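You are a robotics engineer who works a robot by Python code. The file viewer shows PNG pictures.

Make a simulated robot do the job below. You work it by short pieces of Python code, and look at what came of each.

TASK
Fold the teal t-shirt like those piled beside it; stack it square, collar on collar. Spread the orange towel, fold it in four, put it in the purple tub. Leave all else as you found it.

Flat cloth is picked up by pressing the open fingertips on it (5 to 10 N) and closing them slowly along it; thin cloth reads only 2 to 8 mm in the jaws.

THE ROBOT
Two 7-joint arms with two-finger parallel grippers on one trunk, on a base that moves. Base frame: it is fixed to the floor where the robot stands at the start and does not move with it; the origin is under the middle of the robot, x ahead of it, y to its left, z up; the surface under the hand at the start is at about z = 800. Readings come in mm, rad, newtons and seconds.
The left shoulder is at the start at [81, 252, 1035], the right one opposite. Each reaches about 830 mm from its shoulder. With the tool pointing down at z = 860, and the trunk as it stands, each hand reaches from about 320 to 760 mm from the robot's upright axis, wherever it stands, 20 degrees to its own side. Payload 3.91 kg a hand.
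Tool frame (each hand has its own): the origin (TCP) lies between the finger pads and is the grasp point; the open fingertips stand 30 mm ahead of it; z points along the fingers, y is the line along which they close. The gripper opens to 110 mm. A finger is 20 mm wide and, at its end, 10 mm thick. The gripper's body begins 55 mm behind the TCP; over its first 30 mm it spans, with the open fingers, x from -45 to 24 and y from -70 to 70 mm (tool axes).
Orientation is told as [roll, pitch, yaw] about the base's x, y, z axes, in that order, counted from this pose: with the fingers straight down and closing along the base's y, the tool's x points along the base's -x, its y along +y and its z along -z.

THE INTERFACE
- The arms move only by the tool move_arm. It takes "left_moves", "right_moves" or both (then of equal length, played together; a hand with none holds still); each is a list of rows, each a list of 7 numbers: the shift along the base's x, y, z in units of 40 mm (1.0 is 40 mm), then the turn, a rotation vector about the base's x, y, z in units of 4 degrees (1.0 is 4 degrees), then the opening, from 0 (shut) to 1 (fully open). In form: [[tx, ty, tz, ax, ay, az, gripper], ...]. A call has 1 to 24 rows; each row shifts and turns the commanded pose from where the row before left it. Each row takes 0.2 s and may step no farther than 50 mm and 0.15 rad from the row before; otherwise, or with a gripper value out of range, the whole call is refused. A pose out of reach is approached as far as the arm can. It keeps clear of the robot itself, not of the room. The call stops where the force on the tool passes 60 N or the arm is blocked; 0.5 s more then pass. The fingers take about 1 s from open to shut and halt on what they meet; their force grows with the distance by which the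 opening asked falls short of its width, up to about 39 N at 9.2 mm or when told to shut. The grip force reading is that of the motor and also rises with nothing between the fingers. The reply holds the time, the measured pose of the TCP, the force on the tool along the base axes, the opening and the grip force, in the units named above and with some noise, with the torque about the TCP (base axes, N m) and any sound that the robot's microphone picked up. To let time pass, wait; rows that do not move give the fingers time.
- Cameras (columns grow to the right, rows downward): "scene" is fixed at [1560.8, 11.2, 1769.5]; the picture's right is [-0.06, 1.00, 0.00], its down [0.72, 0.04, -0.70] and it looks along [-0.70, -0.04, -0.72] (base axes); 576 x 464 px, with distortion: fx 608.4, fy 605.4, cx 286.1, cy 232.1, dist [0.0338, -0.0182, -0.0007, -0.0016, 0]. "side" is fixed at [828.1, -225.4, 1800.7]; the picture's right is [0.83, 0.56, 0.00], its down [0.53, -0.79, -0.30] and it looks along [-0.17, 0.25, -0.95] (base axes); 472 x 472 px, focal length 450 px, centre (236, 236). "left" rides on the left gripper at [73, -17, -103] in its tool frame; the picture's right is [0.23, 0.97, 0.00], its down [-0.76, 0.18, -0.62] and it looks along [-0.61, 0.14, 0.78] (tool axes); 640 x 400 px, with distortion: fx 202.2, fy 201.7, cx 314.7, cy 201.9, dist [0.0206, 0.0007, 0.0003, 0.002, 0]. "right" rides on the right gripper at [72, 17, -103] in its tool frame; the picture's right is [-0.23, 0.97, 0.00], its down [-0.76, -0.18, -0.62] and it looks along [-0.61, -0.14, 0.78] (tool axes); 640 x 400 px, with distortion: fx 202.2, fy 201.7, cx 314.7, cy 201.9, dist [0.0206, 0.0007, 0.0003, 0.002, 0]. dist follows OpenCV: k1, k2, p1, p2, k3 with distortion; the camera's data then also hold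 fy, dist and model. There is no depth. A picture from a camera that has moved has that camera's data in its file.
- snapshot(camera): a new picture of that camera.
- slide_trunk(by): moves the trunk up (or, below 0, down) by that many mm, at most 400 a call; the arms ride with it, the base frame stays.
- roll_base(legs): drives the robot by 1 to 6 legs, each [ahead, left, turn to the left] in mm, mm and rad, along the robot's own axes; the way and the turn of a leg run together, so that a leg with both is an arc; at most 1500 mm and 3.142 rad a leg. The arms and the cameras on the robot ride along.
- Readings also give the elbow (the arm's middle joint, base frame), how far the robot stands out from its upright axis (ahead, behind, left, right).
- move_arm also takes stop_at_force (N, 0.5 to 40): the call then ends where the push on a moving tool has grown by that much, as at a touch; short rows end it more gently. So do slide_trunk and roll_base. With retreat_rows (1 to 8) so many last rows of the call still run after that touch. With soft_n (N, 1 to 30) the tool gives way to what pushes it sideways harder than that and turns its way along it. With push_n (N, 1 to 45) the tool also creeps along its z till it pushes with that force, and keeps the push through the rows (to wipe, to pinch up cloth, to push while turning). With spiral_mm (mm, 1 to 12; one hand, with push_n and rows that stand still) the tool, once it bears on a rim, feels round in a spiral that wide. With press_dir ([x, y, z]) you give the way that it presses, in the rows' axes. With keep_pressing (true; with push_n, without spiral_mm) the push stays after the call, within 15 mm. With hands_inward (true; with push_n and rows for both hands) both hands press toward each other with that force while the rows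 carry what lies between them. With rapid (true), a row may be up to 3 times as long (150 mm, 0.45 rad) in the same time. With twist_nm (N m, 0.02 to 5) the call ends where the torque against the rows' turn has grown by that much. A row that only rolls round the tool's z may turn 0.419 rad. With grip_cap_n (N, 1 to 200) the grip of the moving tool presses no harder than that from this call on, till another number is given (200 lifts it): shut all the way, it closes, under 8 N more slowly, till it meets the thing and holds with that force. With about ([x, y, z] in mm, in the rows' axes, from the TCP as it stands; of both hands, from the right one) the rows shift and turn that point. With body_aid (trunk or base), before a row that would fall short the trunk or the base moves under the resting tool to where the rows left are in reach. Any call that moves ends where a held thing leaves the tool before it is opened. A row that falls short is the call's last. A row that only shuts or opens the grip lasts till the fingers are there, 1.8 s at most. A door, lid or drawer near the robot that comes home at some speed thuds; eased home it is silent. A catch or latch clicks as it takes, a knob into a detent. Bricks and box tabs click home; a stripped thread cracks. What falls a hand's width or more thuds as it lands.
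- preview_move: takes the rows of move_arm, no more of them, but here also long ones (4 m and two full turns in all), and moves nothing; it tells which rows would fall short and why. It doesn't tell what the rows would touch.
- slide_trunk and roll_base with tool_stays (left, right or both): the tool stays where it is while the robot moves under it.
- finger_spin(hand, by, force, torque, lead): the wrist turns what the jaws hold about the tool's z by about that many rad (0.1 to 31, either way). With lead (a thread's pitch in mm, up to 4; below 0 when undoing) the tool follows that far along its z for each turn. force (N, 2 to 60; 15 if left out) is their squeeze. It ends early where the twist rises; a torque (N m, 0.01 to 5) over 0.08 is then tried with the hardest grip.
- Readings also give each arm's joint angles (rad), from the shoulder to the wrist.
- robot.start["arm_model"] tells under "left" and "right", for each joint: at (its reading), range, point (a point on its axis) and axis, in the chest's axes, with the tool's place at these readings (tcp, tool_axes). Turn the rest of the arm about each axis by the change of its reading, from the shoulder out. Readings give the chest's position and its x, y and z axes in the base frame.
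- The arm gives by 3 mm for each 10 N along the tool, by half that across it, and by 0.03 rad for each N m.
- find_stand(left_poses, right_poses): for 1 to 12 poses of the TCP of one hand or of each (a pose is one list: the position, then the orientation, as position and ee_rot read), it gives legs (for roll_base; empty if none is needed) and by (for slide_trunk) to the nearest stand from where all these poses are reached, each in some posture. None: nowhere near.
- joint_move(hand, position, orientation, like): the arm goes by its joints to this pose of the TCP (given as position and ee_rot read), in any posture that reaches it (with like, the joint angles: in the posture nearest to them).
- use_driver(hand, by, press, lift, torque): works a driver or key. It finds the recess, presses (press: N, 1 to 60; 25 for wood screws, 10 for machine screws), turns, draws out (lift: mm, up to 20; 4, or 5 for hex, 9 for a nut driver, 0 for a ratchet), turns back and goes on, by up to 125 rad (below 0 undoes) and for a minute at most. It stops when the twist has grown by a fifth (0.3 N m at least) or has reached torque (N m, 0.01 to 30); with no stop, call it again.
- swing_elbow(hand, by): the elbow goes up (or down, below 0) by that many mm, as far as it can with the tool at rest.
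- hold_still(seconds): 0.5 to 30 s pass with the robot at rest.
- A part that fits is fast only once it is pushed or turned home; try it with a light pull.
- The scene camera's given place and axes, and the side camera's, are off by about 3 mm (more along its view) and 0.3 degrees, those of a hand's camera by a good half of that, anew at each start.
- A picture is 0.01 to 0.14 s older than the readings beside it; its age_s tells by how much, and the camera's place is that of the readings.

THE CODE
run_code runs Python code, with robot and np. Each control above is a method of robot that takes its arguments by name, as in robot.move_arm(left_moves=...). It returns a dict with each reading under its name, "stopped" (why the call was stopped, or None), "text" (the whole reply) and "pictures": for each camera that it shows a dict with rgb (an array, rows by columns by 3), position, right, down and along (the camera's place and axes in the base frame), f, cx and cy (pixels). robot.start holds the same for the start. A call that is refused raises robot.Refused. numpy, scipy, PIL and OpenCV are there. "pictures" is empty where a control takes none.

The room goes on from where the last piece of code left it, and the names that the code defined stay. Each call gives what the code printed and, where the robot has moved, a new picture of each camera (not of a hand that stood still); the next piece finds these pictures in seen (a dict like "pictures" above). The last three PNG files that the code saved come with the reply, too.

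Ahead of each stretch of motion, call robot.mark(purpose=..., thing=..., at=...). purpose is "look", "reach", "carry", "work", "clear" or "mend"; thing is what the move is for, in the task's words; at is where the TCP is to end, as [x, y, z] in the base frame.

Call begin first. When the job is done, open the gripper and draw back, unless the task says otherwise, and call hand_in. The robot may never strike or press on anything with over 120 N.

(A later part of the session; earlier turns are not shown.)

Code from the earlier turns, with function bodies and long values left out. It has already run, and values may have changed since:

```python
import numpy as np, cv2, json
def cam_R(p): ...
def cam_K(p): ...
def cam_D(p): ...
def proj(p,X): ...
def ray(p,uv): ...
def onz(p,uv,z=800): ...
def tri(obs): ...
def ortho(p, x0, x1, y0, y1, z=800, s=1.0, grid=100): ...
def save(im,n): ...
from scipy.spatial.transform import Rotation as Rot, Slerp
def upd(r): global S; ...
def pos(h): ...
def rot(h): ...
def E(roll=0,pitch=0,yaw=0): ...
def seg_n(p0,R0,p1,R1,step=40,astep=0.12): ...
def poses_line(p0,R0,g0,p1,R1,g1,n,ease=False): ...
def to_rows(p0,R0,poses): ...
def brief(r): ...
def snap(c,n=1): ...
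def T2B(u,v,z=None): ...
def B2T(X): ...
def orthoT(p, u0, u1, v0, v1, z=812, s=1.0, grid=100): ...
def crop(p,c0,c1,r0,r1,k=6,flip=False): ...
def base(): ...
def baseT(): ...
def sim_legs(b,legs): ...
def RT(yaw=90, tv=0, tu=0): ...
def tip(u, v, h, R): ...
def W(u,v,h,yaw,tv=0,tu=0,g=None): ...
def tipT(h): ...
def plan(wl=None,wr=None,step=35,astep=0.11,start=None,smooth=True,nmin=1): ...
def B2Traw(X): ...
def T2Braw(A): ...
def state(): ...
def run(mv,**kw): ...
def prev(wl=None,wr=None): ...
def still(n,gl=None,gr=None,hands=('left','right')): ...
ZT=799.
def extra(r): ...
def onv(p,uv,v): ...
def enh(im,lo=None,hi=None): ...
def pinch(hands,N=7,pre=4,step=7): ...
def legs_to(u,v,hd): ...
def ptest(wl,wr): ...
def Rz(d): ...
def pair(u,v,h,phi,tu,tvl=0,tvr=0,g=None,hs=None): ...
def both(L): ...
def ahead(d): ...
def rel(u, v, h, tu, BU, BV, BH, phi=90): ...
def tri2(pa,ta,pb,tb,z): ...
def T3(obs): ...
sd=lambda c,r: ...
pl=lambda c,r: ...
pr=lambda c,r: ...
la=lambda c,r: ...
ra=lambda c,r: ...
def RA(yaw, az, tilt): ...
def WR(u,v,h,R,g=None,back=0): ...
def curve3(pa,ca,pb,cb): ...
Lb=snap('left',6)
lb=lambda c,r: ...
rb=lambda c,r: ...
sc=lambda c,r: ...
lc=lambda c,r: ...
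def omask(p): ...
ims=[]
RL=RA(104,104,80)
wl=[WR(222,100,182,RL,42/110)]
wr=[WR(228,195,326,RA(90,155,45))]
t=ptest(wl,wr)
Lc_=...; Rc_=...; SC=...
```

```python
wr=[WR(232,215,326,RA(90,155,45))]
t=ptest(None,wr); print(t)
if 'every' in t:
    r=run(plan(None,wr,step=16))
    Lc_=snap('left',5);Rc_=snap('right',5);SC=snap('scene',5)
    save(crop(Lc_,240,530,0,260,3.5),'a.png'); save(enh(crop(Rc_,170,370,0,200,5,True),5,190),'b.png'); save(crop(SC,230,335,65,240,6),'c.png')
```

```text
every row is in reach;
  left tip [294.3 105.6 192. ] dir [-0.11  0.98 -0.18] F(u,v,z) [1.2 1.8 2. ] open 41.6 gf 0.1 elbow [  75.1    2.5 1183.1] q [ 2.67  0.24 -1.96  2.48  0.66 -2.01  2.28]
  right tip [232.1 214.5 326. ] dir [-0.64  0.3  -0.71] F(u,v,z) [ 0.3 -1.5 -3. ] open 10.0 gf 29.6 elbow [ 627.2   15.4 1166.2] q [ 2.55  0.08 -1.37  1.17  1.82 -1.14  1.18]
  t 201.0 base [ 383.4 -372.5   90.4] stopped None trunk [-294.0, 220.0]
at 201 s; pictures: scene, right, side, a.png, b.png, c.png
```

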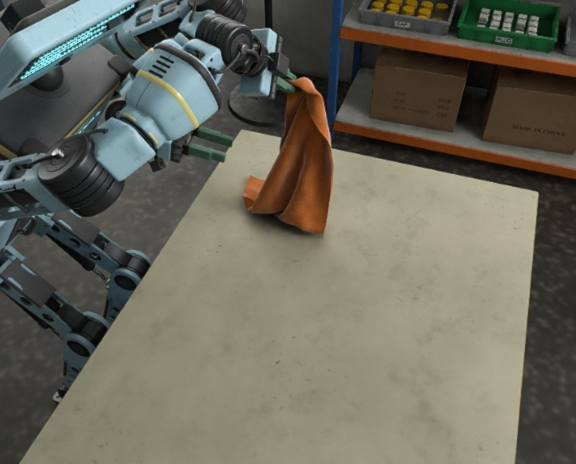

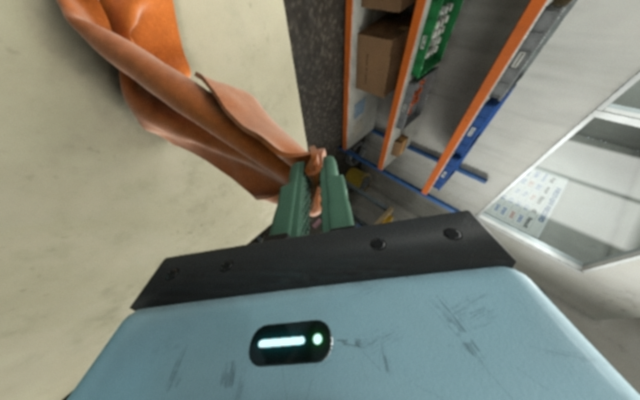

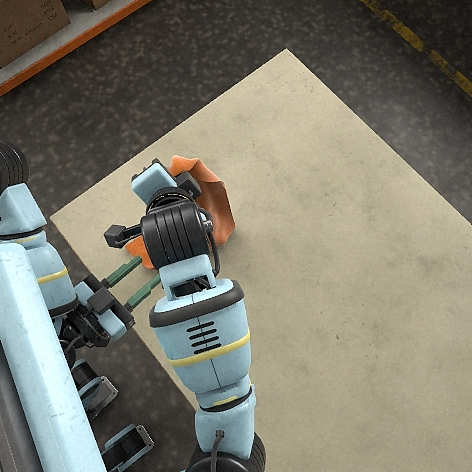

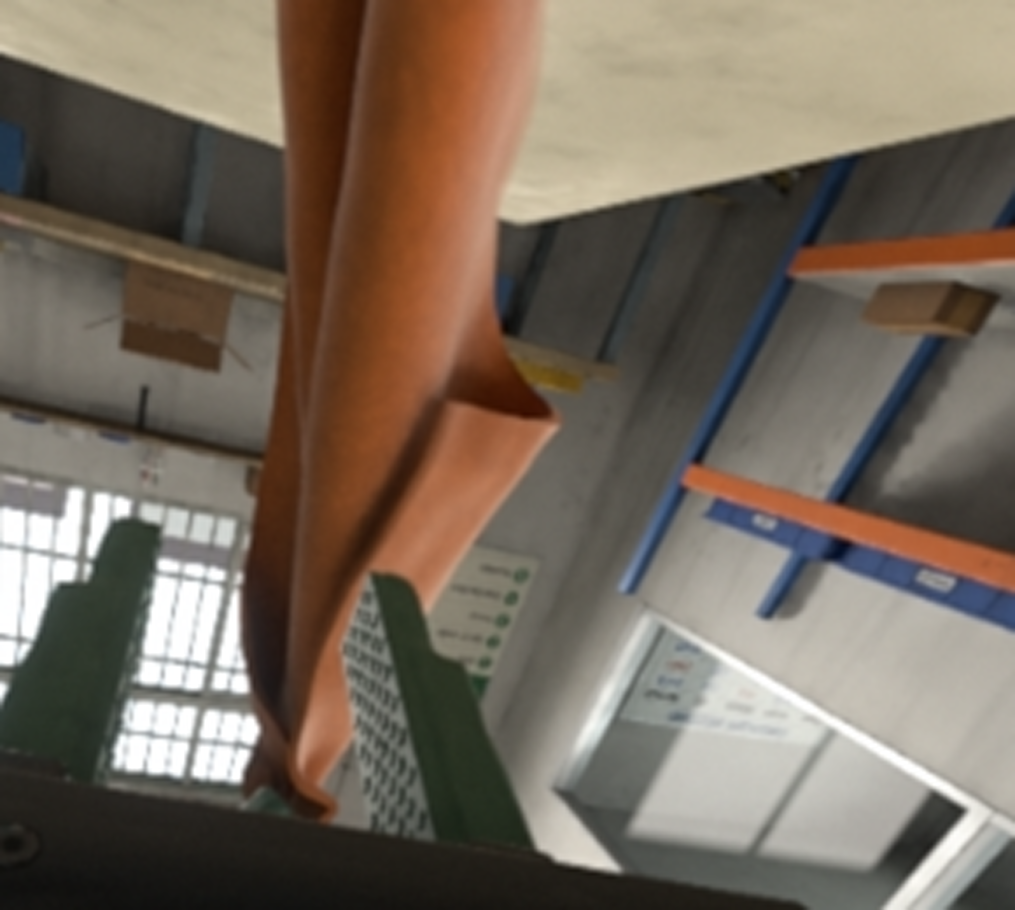

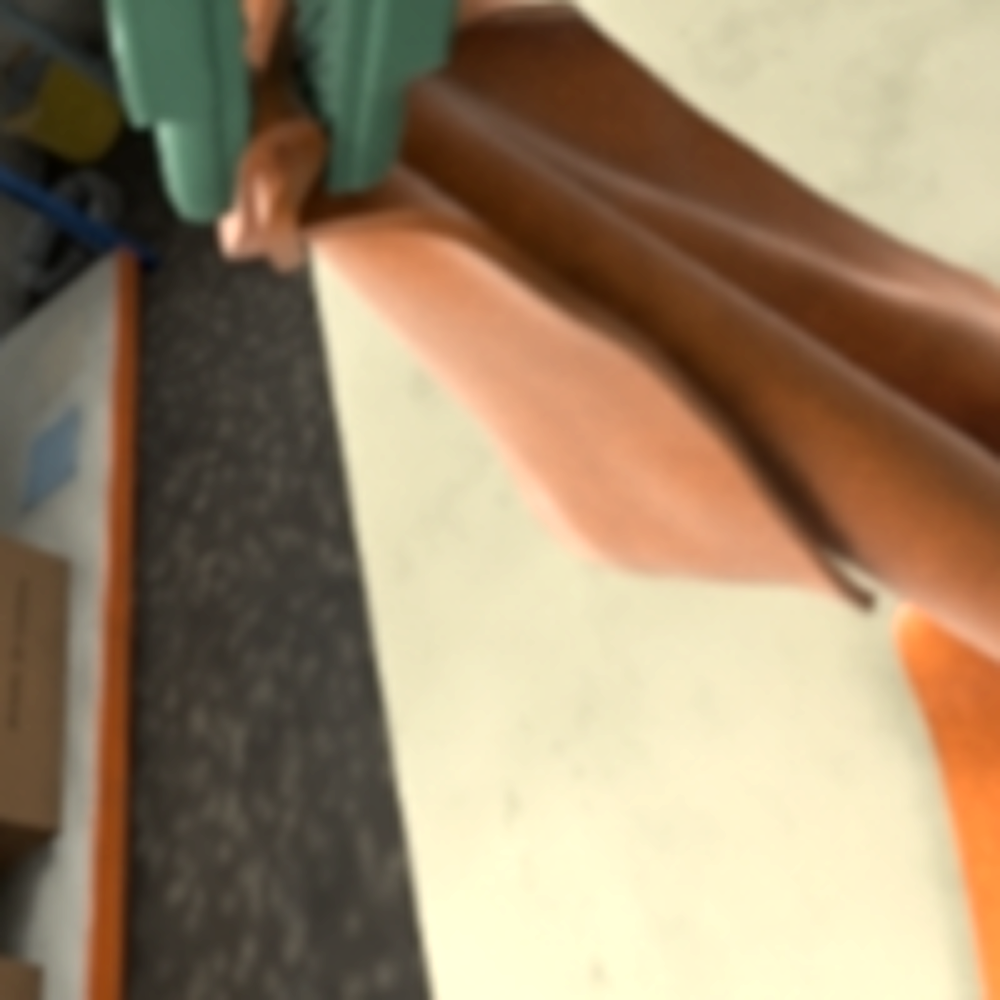

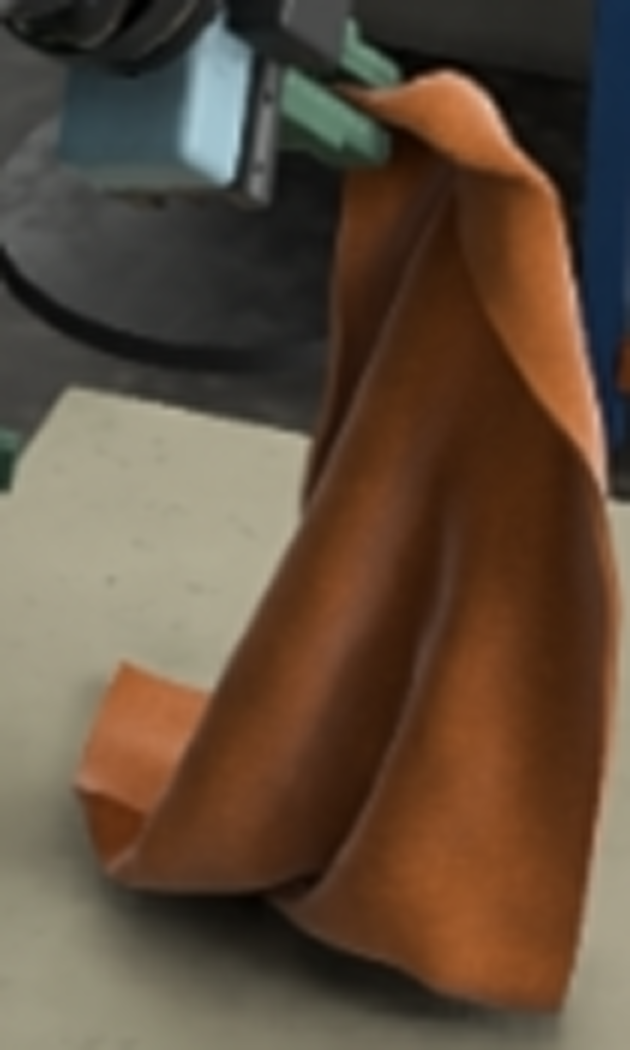

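```python
lc=lambda c,r:(Lc_,np.array([240+c/3.5-.5,r/3.5-.5])); rc=lambda c,r:(Rc_,np.array([370-c/5-.5,200-r/5-.5]))
print('C2',T3([lc(447,401),rc(870,603)]))
print('bottom edge');curve3(Lc_,[lc(*x)[1] for x in[(480,407),(510,415),(540,421),(555,420)]],Rc_,[rc(*x)[1] for x in[(868,608),(830,588),(740,580),(640,572),(600,560),(570,530)]])
print('short edge');curve3(Lc_,[lc(*x)[1] for x in[(435,435),(415,475),(385,530),(355,585)]],Rc_,[rc(*x)[1] for x in[(870,603),(825,565),(770,485),(710,415),(640,355),(570,315),(470,250)]])
print('cone side');curve3(Lc_,[lc(*x)[1] for x in[(500,200),(485,280),(455,360)]],Rc_,[rc(*x)[1] for x in[(1000,660),(920,600),(880,580),(830,548)]])
```

```text
C2 (array([233., 196., 150.]), [[-2.6, -0.9], [1.8, -2.2]])
bottom edge
   [211. 212. 150.] 0.0
   [196. 219. 150.] 0.1
   [180. 228. 150.] 2.7
   [177. 228. 148.] 7.5
short edge
   [182. 317. 169.] 3.9
   [191. 301. 187.] 2.7
   [205. 280. 211.] 0.3
   [223. 247. 230.] 0.0
cone side
   [220. 232.  91.] 1.1
   [223. 222. 114.] 6.6
   [229. 212. 138.] 7.6
at 201 s; pictures: none, as the robot has not moved
```

```python
C2=np.array([233,196.])
def mid(az,depth,side): 
    a=np.radians(az); return C2+depth*np.array([np.cos(a),np.sin(a)])+side*np.array([-np.sin(a),np.cos(a)])
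for az in(110,120,130,140):
    for tl in(80,65,50):
        R_=RA(az,az,tl)
        print(az,tl,ptest([WR(*mid(az,-35,17),172,R_),WR(*mid(az,26,17),168,R_),WR(*mid(az,26,35),168,R_)],None))
```

```text
110 80 every row is in reach;
110 65 every row is in reach;
110 50 every row is in reach;
120 80 every row is in reach;
120 65 every row is in reach;
120 50 every row is in reach;
130 80 every row is in reach;
130 65 every row is in reach;
130 50 every row is in reach;
140 80 every row is in reach;
140 65 every row is in reach;
140 50 every row is in reach;
at 202 s; pictures: scene, side
```

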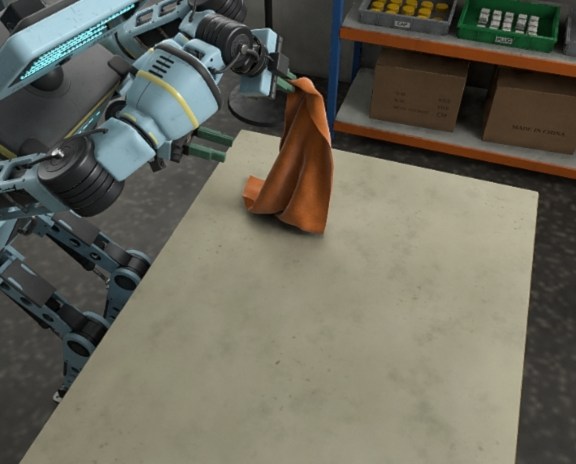

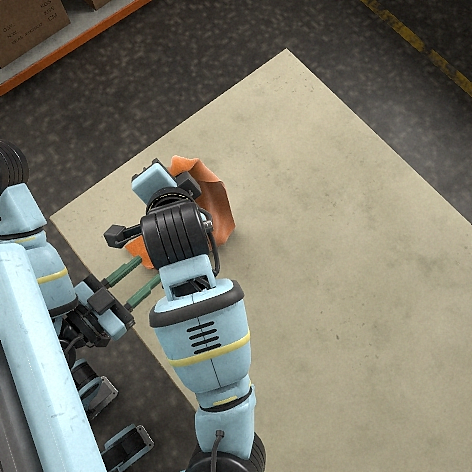

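```python
AZ=135; RL=RA(AZ,AZ,78)
r=run(plan([WR(*mid(AZ,-22,16),176,RL,42/110)],None,step=18,astep=0.10))
Ld_=snap('left',5);Rd_=snap('right',5)
save(crop(Ld_,220,420,20,240,4.5),'a.png'); save(enh(crop(Rd_,90,330,0,200,4.5,True),5,190),'b.png')
```

```text
left tip [237.5 168.8 176.2] dir [-0.69  0.69 -0.2 ] F(u,v,z) [1.5 2.2 2.3] open 41.6 gf 0.0 elbow [ 141.5   -4.1 1201.9] q [ 2.74  0.03 -2.16  1.97  1.17 -2.01  2.51]
  right tip [232.8 214.7 326.3] dir [-0.64  0.3  -0.71] F(u,v,z) [ 0.4 -1.4 -2.6] open 10.0 gf 29.6 elbow [ 628.2   15.6 1166. ] q [ 2.55  0.08 -1.37  1.17  1.82 -1.14  1.18]
  t 203.4 base [ 383.4 -372.5   90.4] stopped None trunk [-294.0, 220.0]
at 204 s; pictures: scene, left, side, a.png, b.png
```

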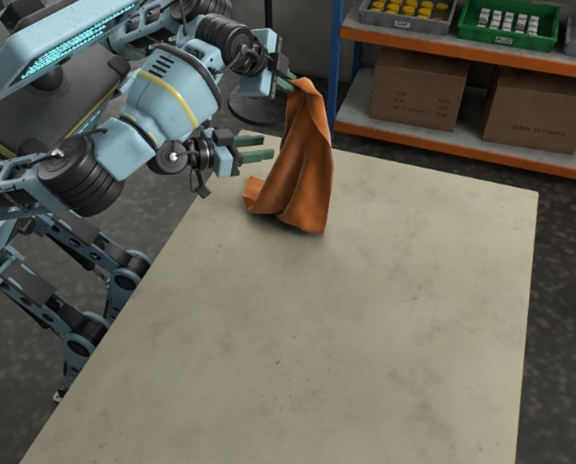

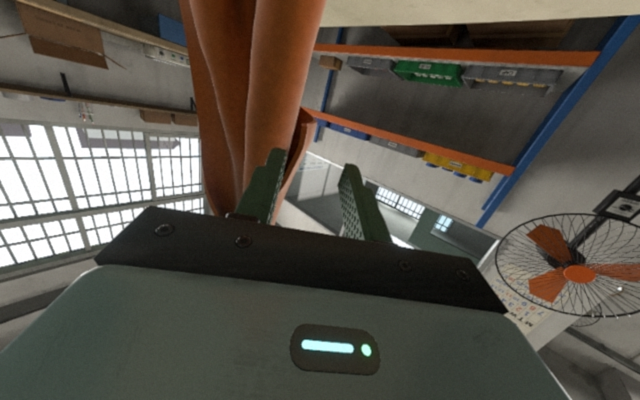

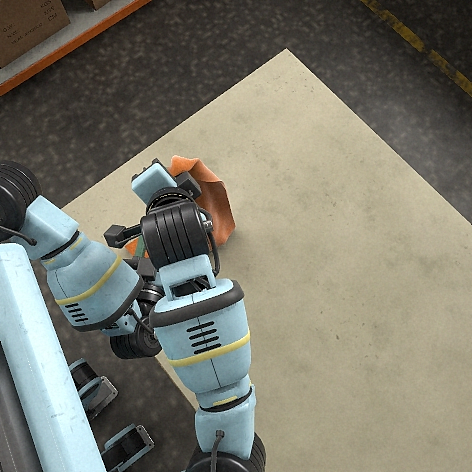

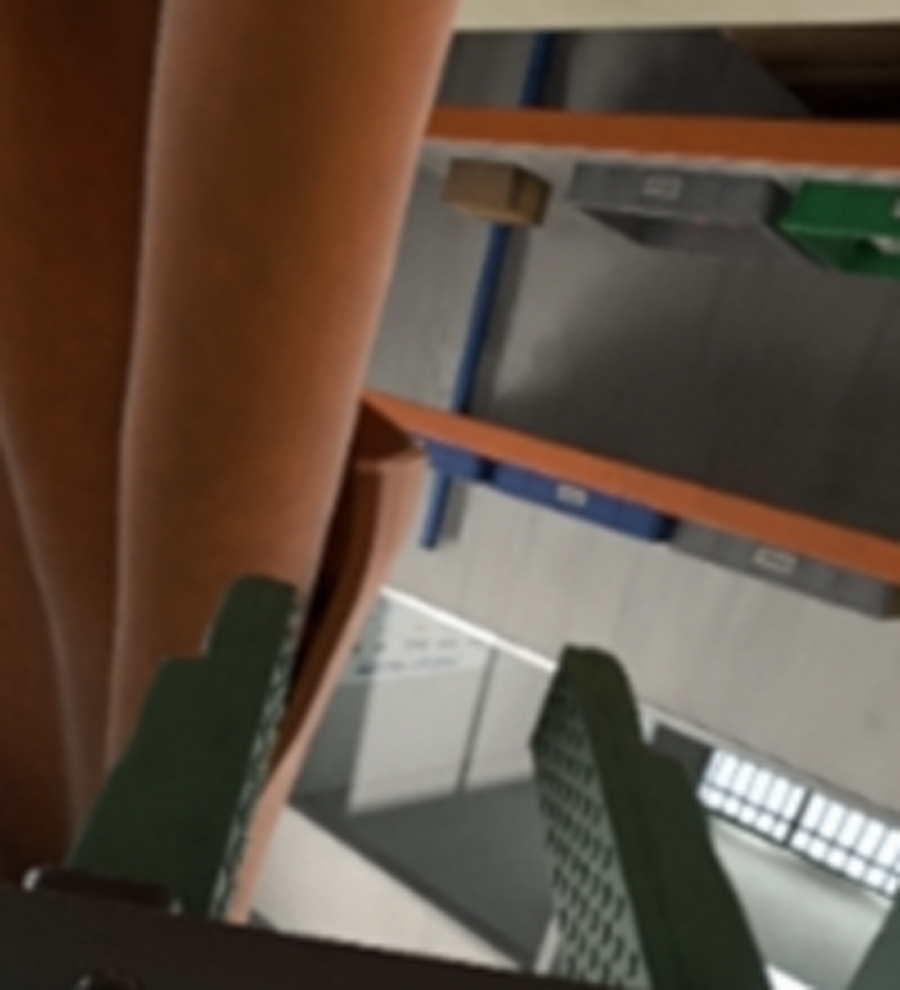

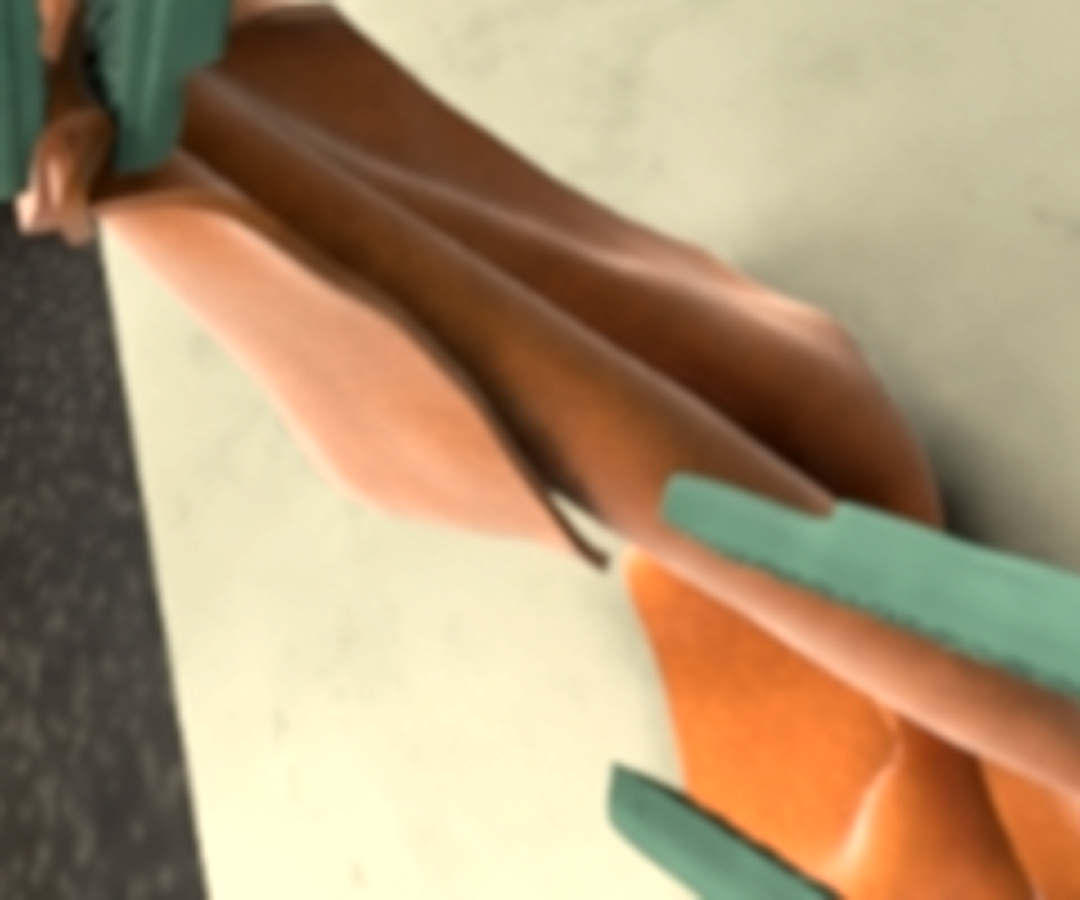

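```python
ld=lambda c,r:(Ld_,np.array([220+c/4.5-.5,20+r/4.5-.5])); rd=lambda c,r:(Rd_,np.array([330-c/4.5-.5,200-r/4.5-.5]))
Rt=rot('left')*Rot.from_matrix(np.diag([-1,1,-1.])); 
def totool(X): return Rt.inv().apply(np.array(X)-pos('left')).round(1)
X,e=tri([ld(368,465),rd(605,568)]); print('C2 tool',totool(X),e,B2T([X]))
X,e=tri([ld(368,465),lc(447,401)]); print('C2 tool (left only)',totool(X),e,B2T([X]))
o=totool(Ld_['position'])
for n,(c,r_) in dict(corner=(368,465),edge560=(352,560),edge620=(330,620),cone470=(345,470),cone560=(312,560),cone620=(297,620),fingerin=(297,590),fingerout=(562,650)).items():
    d=Rt.inv().apply(ray(Ld_,ld(c,r_)[1])[0]); print(n,[(o+d*(z-o[2])/d[2]).round(1).tolist() for z in(30,58,80)])
```

```text
C2 tool [ 23.2 -15.1  55.2] [array([1.4, 0.2]), array([-0.2,  1.1])] [[234.1 193.7 947.4]]
C2 tool (left only) [ 19.6 -16.2  64.9] [array([-0.2,  0.5]), array([ 0.2, -0.4])] [[227.7 201.6 948.9]]
corner [[31.0, -16.3, 30.0], [22.2, -16.1, 58.0], [15.2, -16.0, 80.0]]
edge560 [[16.6, -16.0, 30.0], [4.7, -15.8, 58.0], [-4.7, -15.6, 80.0]]
edge620 [[5.9, -17.7, 30.0], [-8.2, -17.8, 58.0], [-19.3, -17.8, 80.0]]
cone470 [[29.6, -19.4, 30.0], [20.4, -19.9, 58.0], [13.2, -20.2, 80.0]]
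cone560 [[15.2, -22.0, 30.0], [3.0, -23.0, 58.0], [-6.6, -23.8, 80.0]]
cone620 [[4.7, -22.8, 30.0], [-9.6, -24.0, 58.0], [-20.9, -24.9, 80.0]]
fingerin [[9.8, -23.6, 30.0], [-3.5, -24.9, 58.0], [-14.0, -25.9, 80.0]]
fingerout [[9.3, 20.1, 30.0], [-4.1, 27.9, 58.0], [-14.7, 34.1, 80.0]]
at 204 s; pictures: none, as the robot has not moved
```

```python
p1=pos('left')+Rt.apply([4,2,60])
r=run(plan([(p1,RL,None)],None,step=11))
Ld_=snap('left',4);Rd_=snap('right',4)
save(crop(Ld_,220,420,20,240,4.5),'a.png'); save(enh(crop(Rd_,90,330,0,200,4.5,True),5,190),'b.png')
```

```text
left tip [195.  208.6 159.2] dir [-0.69  0.69 -0.21] F(u,v,z) [1.1 1.8 2.5] open 41.6 gf 0.2 elbow [ 109.9    0.7 1193.9] q [ 2.72  0.12 -2.26  1.94  1.05 -1.9   2.46]
  right tip [232.9 214.8 326. ] dir [-0.64  0.3  -0.71] F(u,v,z) [ 0.3 -1.3 -2.7] open 10.0 gf 29.4 elbow [ 628.2   15.6 1166. ] q [ 2.55  0.08 -1.37  1.17  1.82 -1.13  1.18]
  t 205.6 base [ 383.4 -372.5   90.4] stopped None trunk [-294.0, 220.0]
at 206 s; pictures: scene, left, side, a.png, b.png
```

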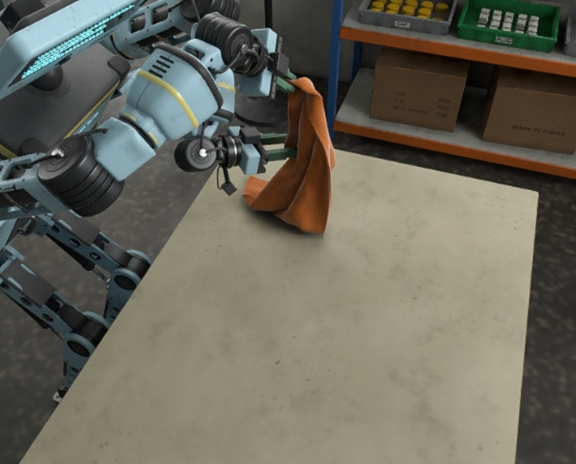

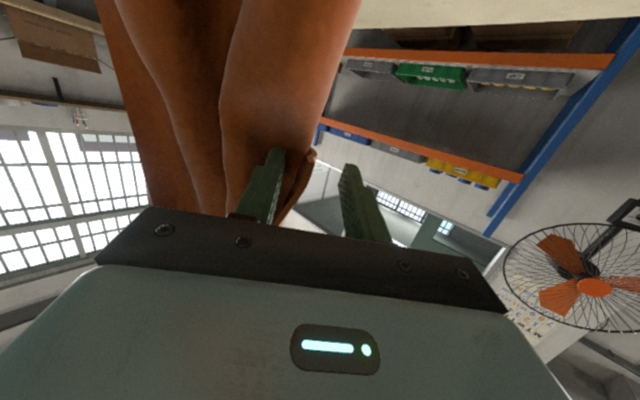

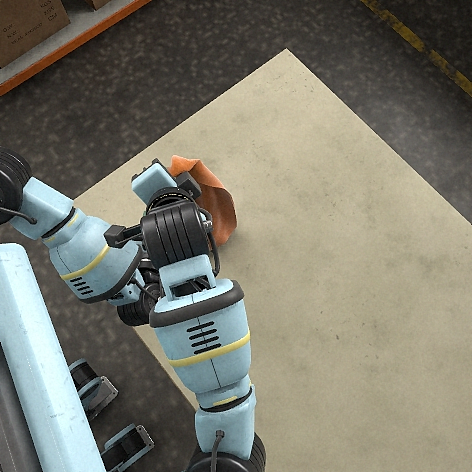

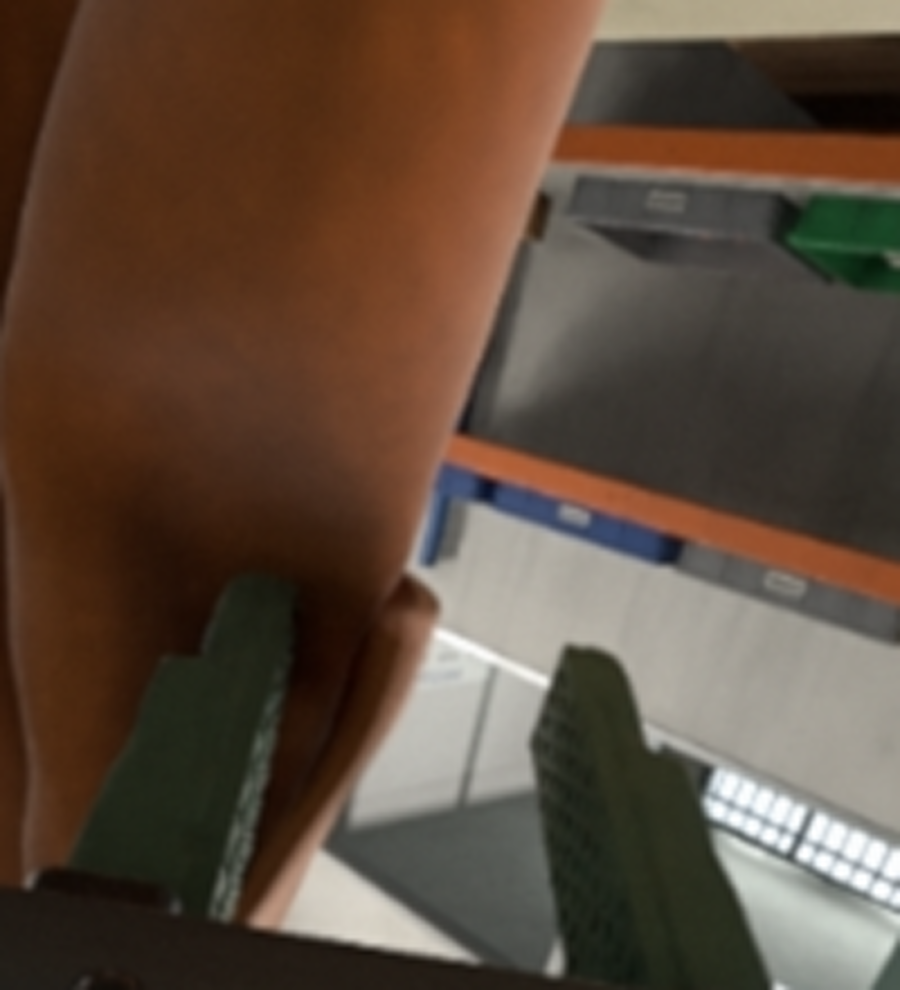

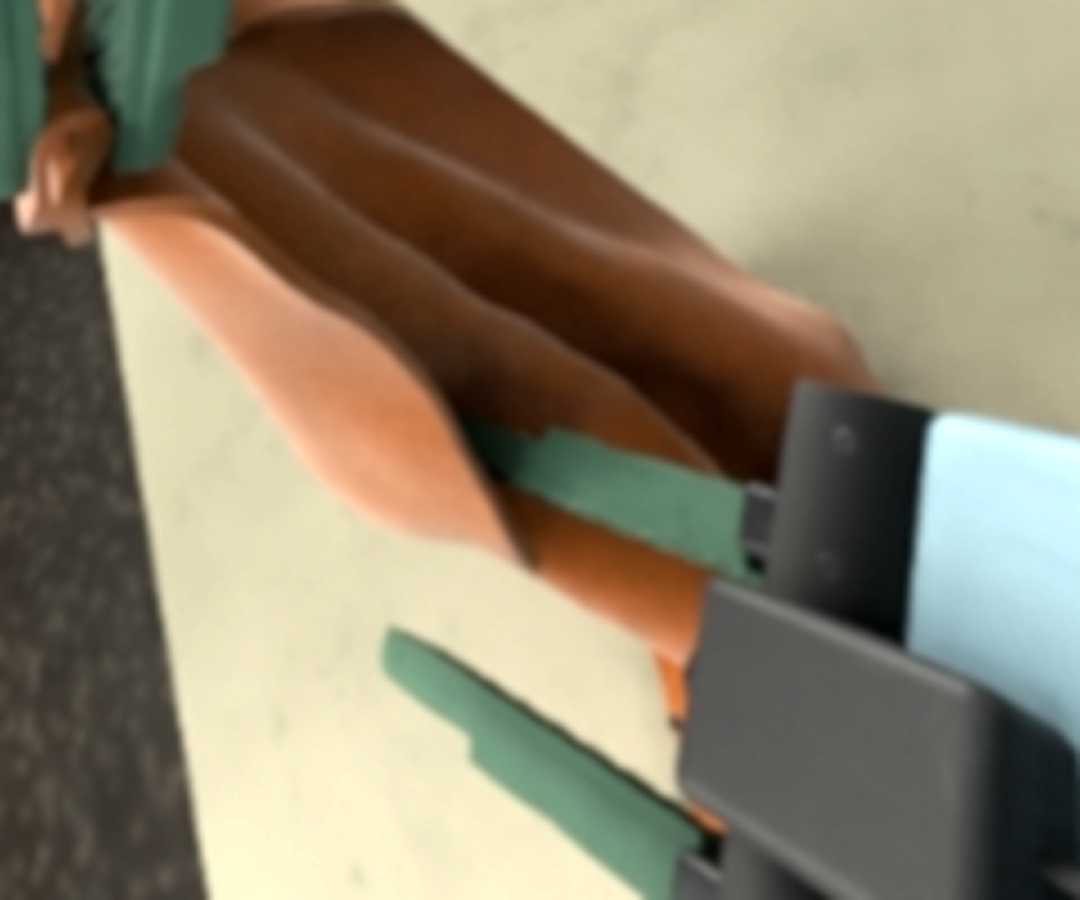

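```python
X,e=tri([ld(425,592),rd(535,572)]); print('C2 tool',totool(X),e)
p1=pos('left')+Rt.apply([0,32,-2])
r=run(plan([(p1,RL,30/110)],None,step=9))
Ld_=snap('left',4);Rd_=snap('right',4)
save(crop(Ld_,220,420,20,240,4.5),'a.png'); save(enh(crop(Rd_,90,330,0,200,4.5,True),5,190),'b.png')
```

```text
C2 tool [21.7 -7.1 13.1] [array([-2.6, -0.4]), array([ 0.2, -1.6])]
  left tip [173.7 184.5 160.1] dir [-0.7   0.69 -0.21] F(u,v,z) [1.1 2.3 2.3] open 29.6 gf 0.0 elbow [  90.6   -4.6 1200. ] q [ 2.74  0.18 -2.27  2.05  1.05 -1.94  2.5 ]
  right tip [233.1 214.9 325.9] dir [-0.64  0.3  -0.71] F(u,v,z) [ 0.4 -1.2 -2.5] open 10.0 gf 29.3 elbow [ 628.2   15.6 1166. ] q [ 2.55  0.08 -1.37  1.17  1.82 -1.13  1.18]
  t 207.3 base [ 383.4 -372.5   90.4] stopped None trunk [-294.0, 220.0]
at 208 s; pictures: scene, left, side, a.png, b.png
```

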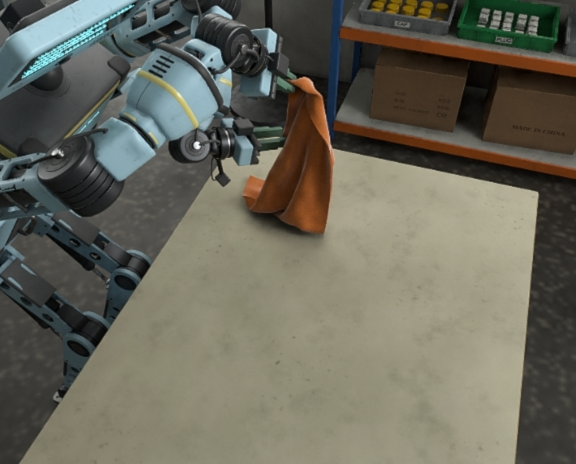

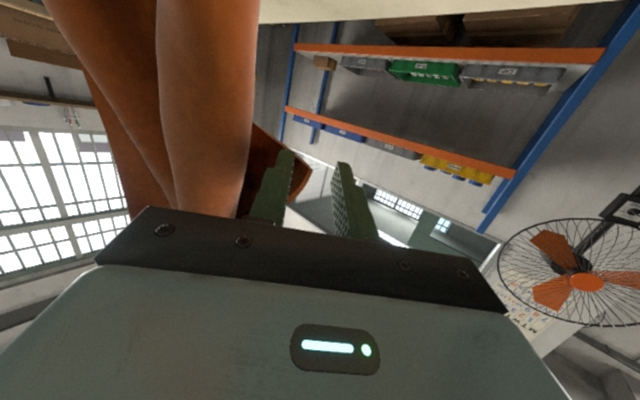

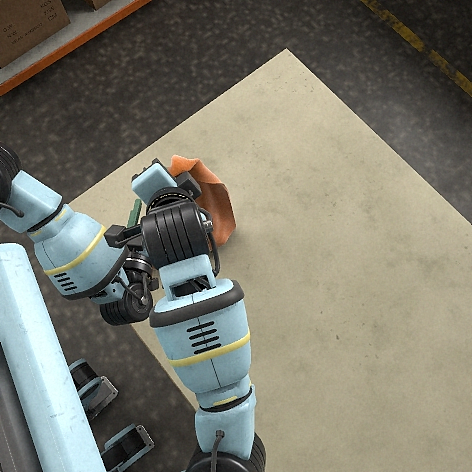

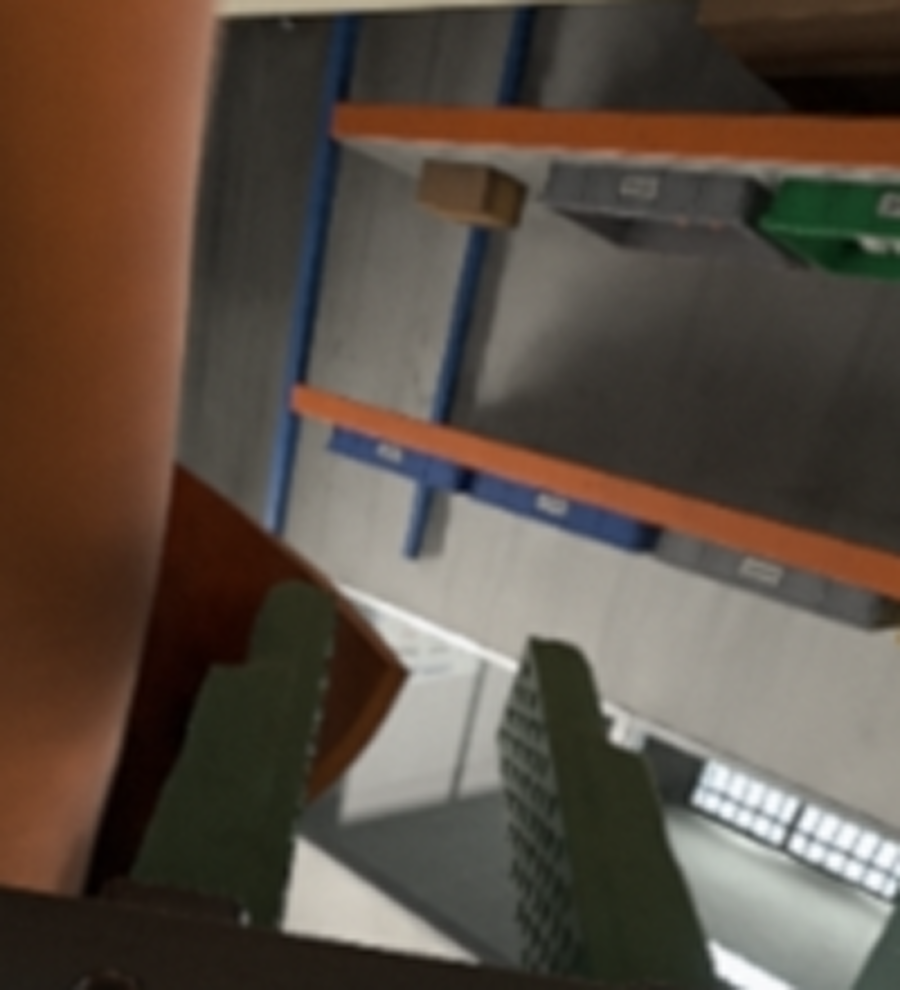

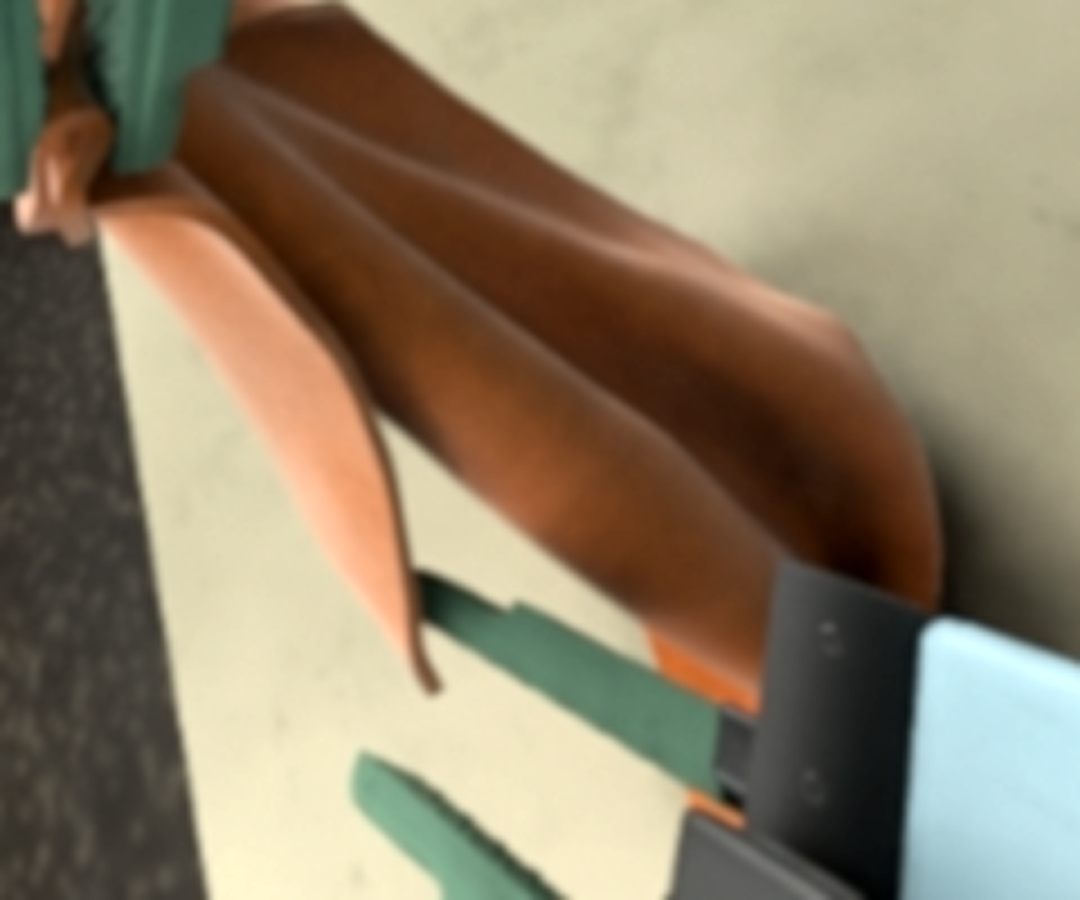

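```python
def TR(R_): return R_*Rot.from_matrix(np.diag([-1,1,-1.]))
Pv=pos('left')+TR(rot('left')).apply([0,-15,30])
ws=[]
for az,adv in((118,1),(100,4)):
    R_=RA(az,az,76); ws.append((Pv-TR(R_).apply([0,-15,30-adv]),R_,None))
t=ptest(ws,None); print(t)
if 'every' in t:
    r=run(plan(ws,None,step=12,astep=0.08))
    Ld_=snap('left',4);Rd_=snap('right',4)
    save(crop(Ld_,220,420,20,240,4.5),'a.png'); save(enh(crop(Rd_,90,330,0,200,4.5,True),5,190),'b.png')
```

```text
every row is in reach;
  left tip [168.4 196.3 159.1] dir [-0.16  0.96 -0.25] F(u,v,z) [1.2 1.7 1.9] open 29.6 gf 0.1 elbow [ -69.5  -48.7 1150. ] q [ 2.68  0.7  -2.21  2.4   0.36 -1.59  2.07]
  right tip [232.9 214.7 325.9] dir [-0.64  0.3  -0.71] F(u,v,z) [ 0.4 -1.4 -2.9] open 10.0 gf 29.9 elbow [ 628.2   15.7 1164.9] q [ 2.55  0.08 -1.37  1.17  1.82 -1.14  1.18]
  t 211.4 base [ 383.4 -372.5   90.4] stopped None trunk [-294.0, 220.0]
at 212 s; pictures: scene, left, side, a.png, b.png
```

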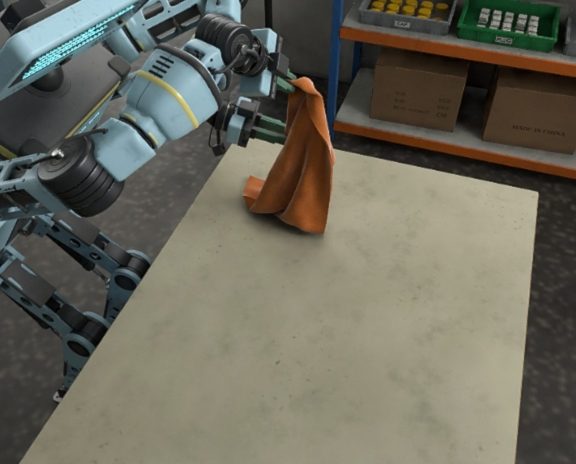

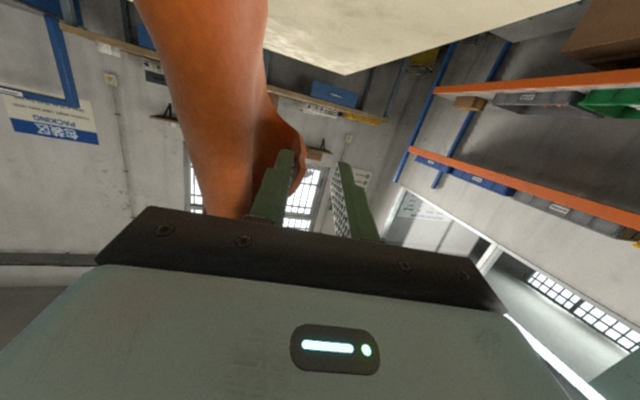

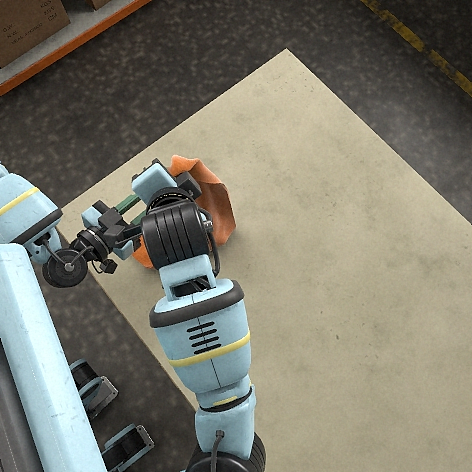

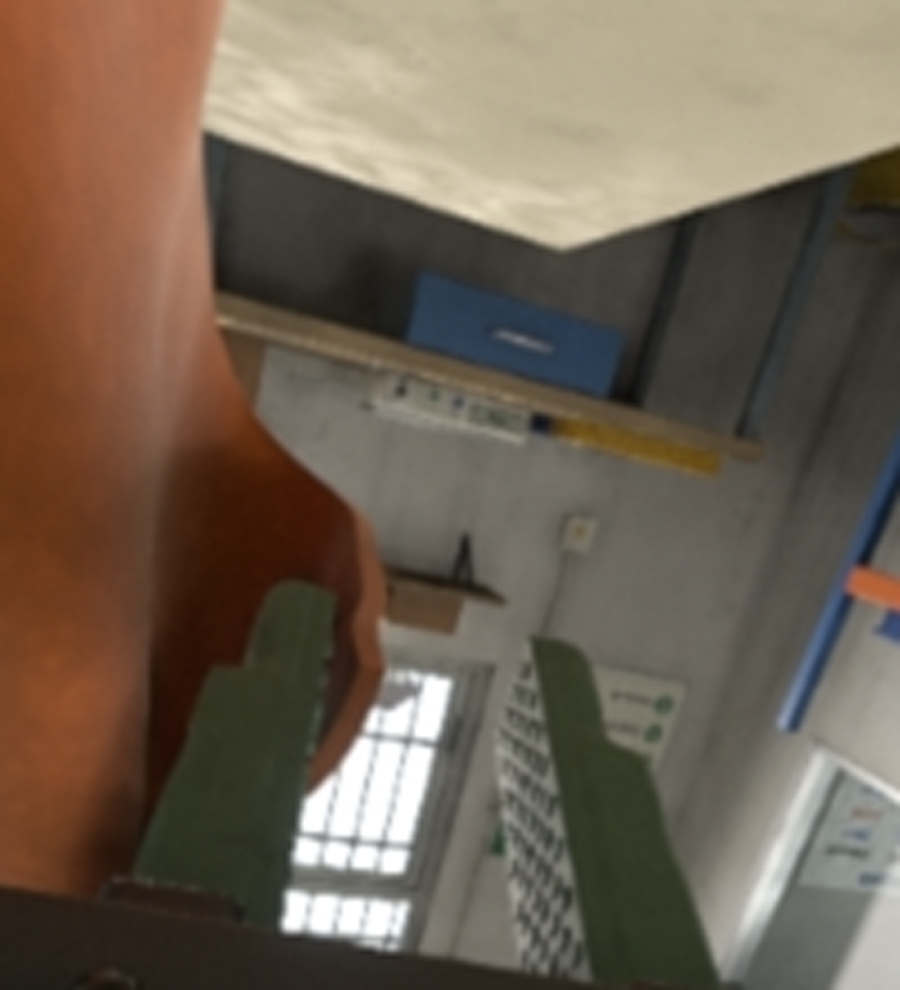

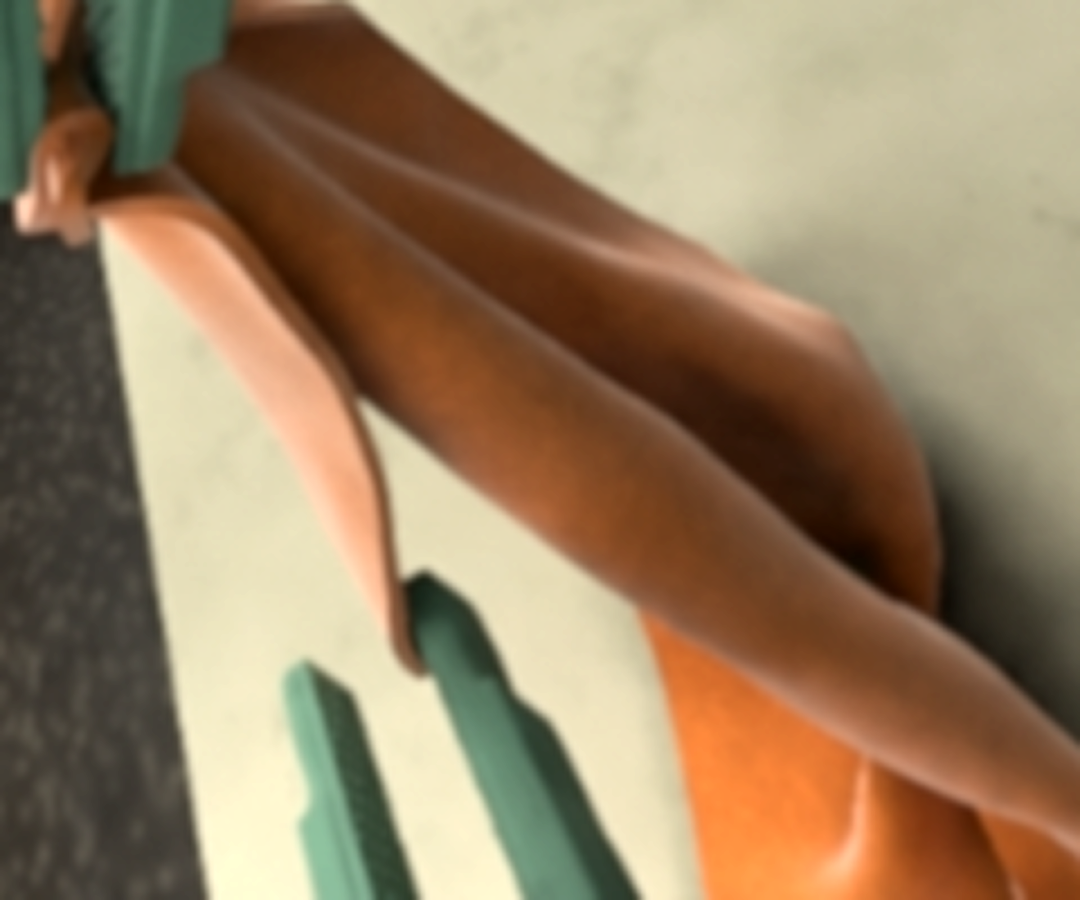

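```python
Rt=TR(rot('left')); p0=pos('left'); R0=rot('left')
r=run(plan([(p0+Rt.apply([-3,-6,11]),R0,24/110),(p0+Rt.apply([-3,-12,12]),R0,0.),(p0+Rt.apply([-3,-12,12]),R0,0.)],None,nmin=6))
Ld_=snap('left',4);Rd_=snap('right',4)
save(np.hstack([crop(Ld_,240,400,60,240,4),enh(crop(Rd_,170,330,0,180,4,True),5,190)]),'a.png')
```

```text
>> left_mean force: [1.72, 1.2, 1.88]
  >> right_mean force: [-0.07, -1.67, -2.65]
  left tip [178.5 210.9 159.3] dir [-0.17  0.95 -0.25] F(u,v,z) [1.2 1.5 1.9] open 2.8 gf 38.8 elbow [ -67.2  -38.6 1130. ] q [ 2.59  0.7  -2.11  2.34  0.35 -1.6   2.  ]
  right tip [232.9 214.7 326. ] dir [-0.64  0.3  -0.71] F(u,v,z) [ 0.3 -1.6 -2.7] open 10.0 gf 29.7 elbow [ 628.2   15.7 1164.9] q [ 2.56  0.08 -1.37  1.17  1.82 -1.14  1.18]
  t 213.2 base [ 383.4 -372.5   90.4] stopped None trunk [-294.0, 220.0]
at 213 s; pictures: scene, left, side, a.png
```

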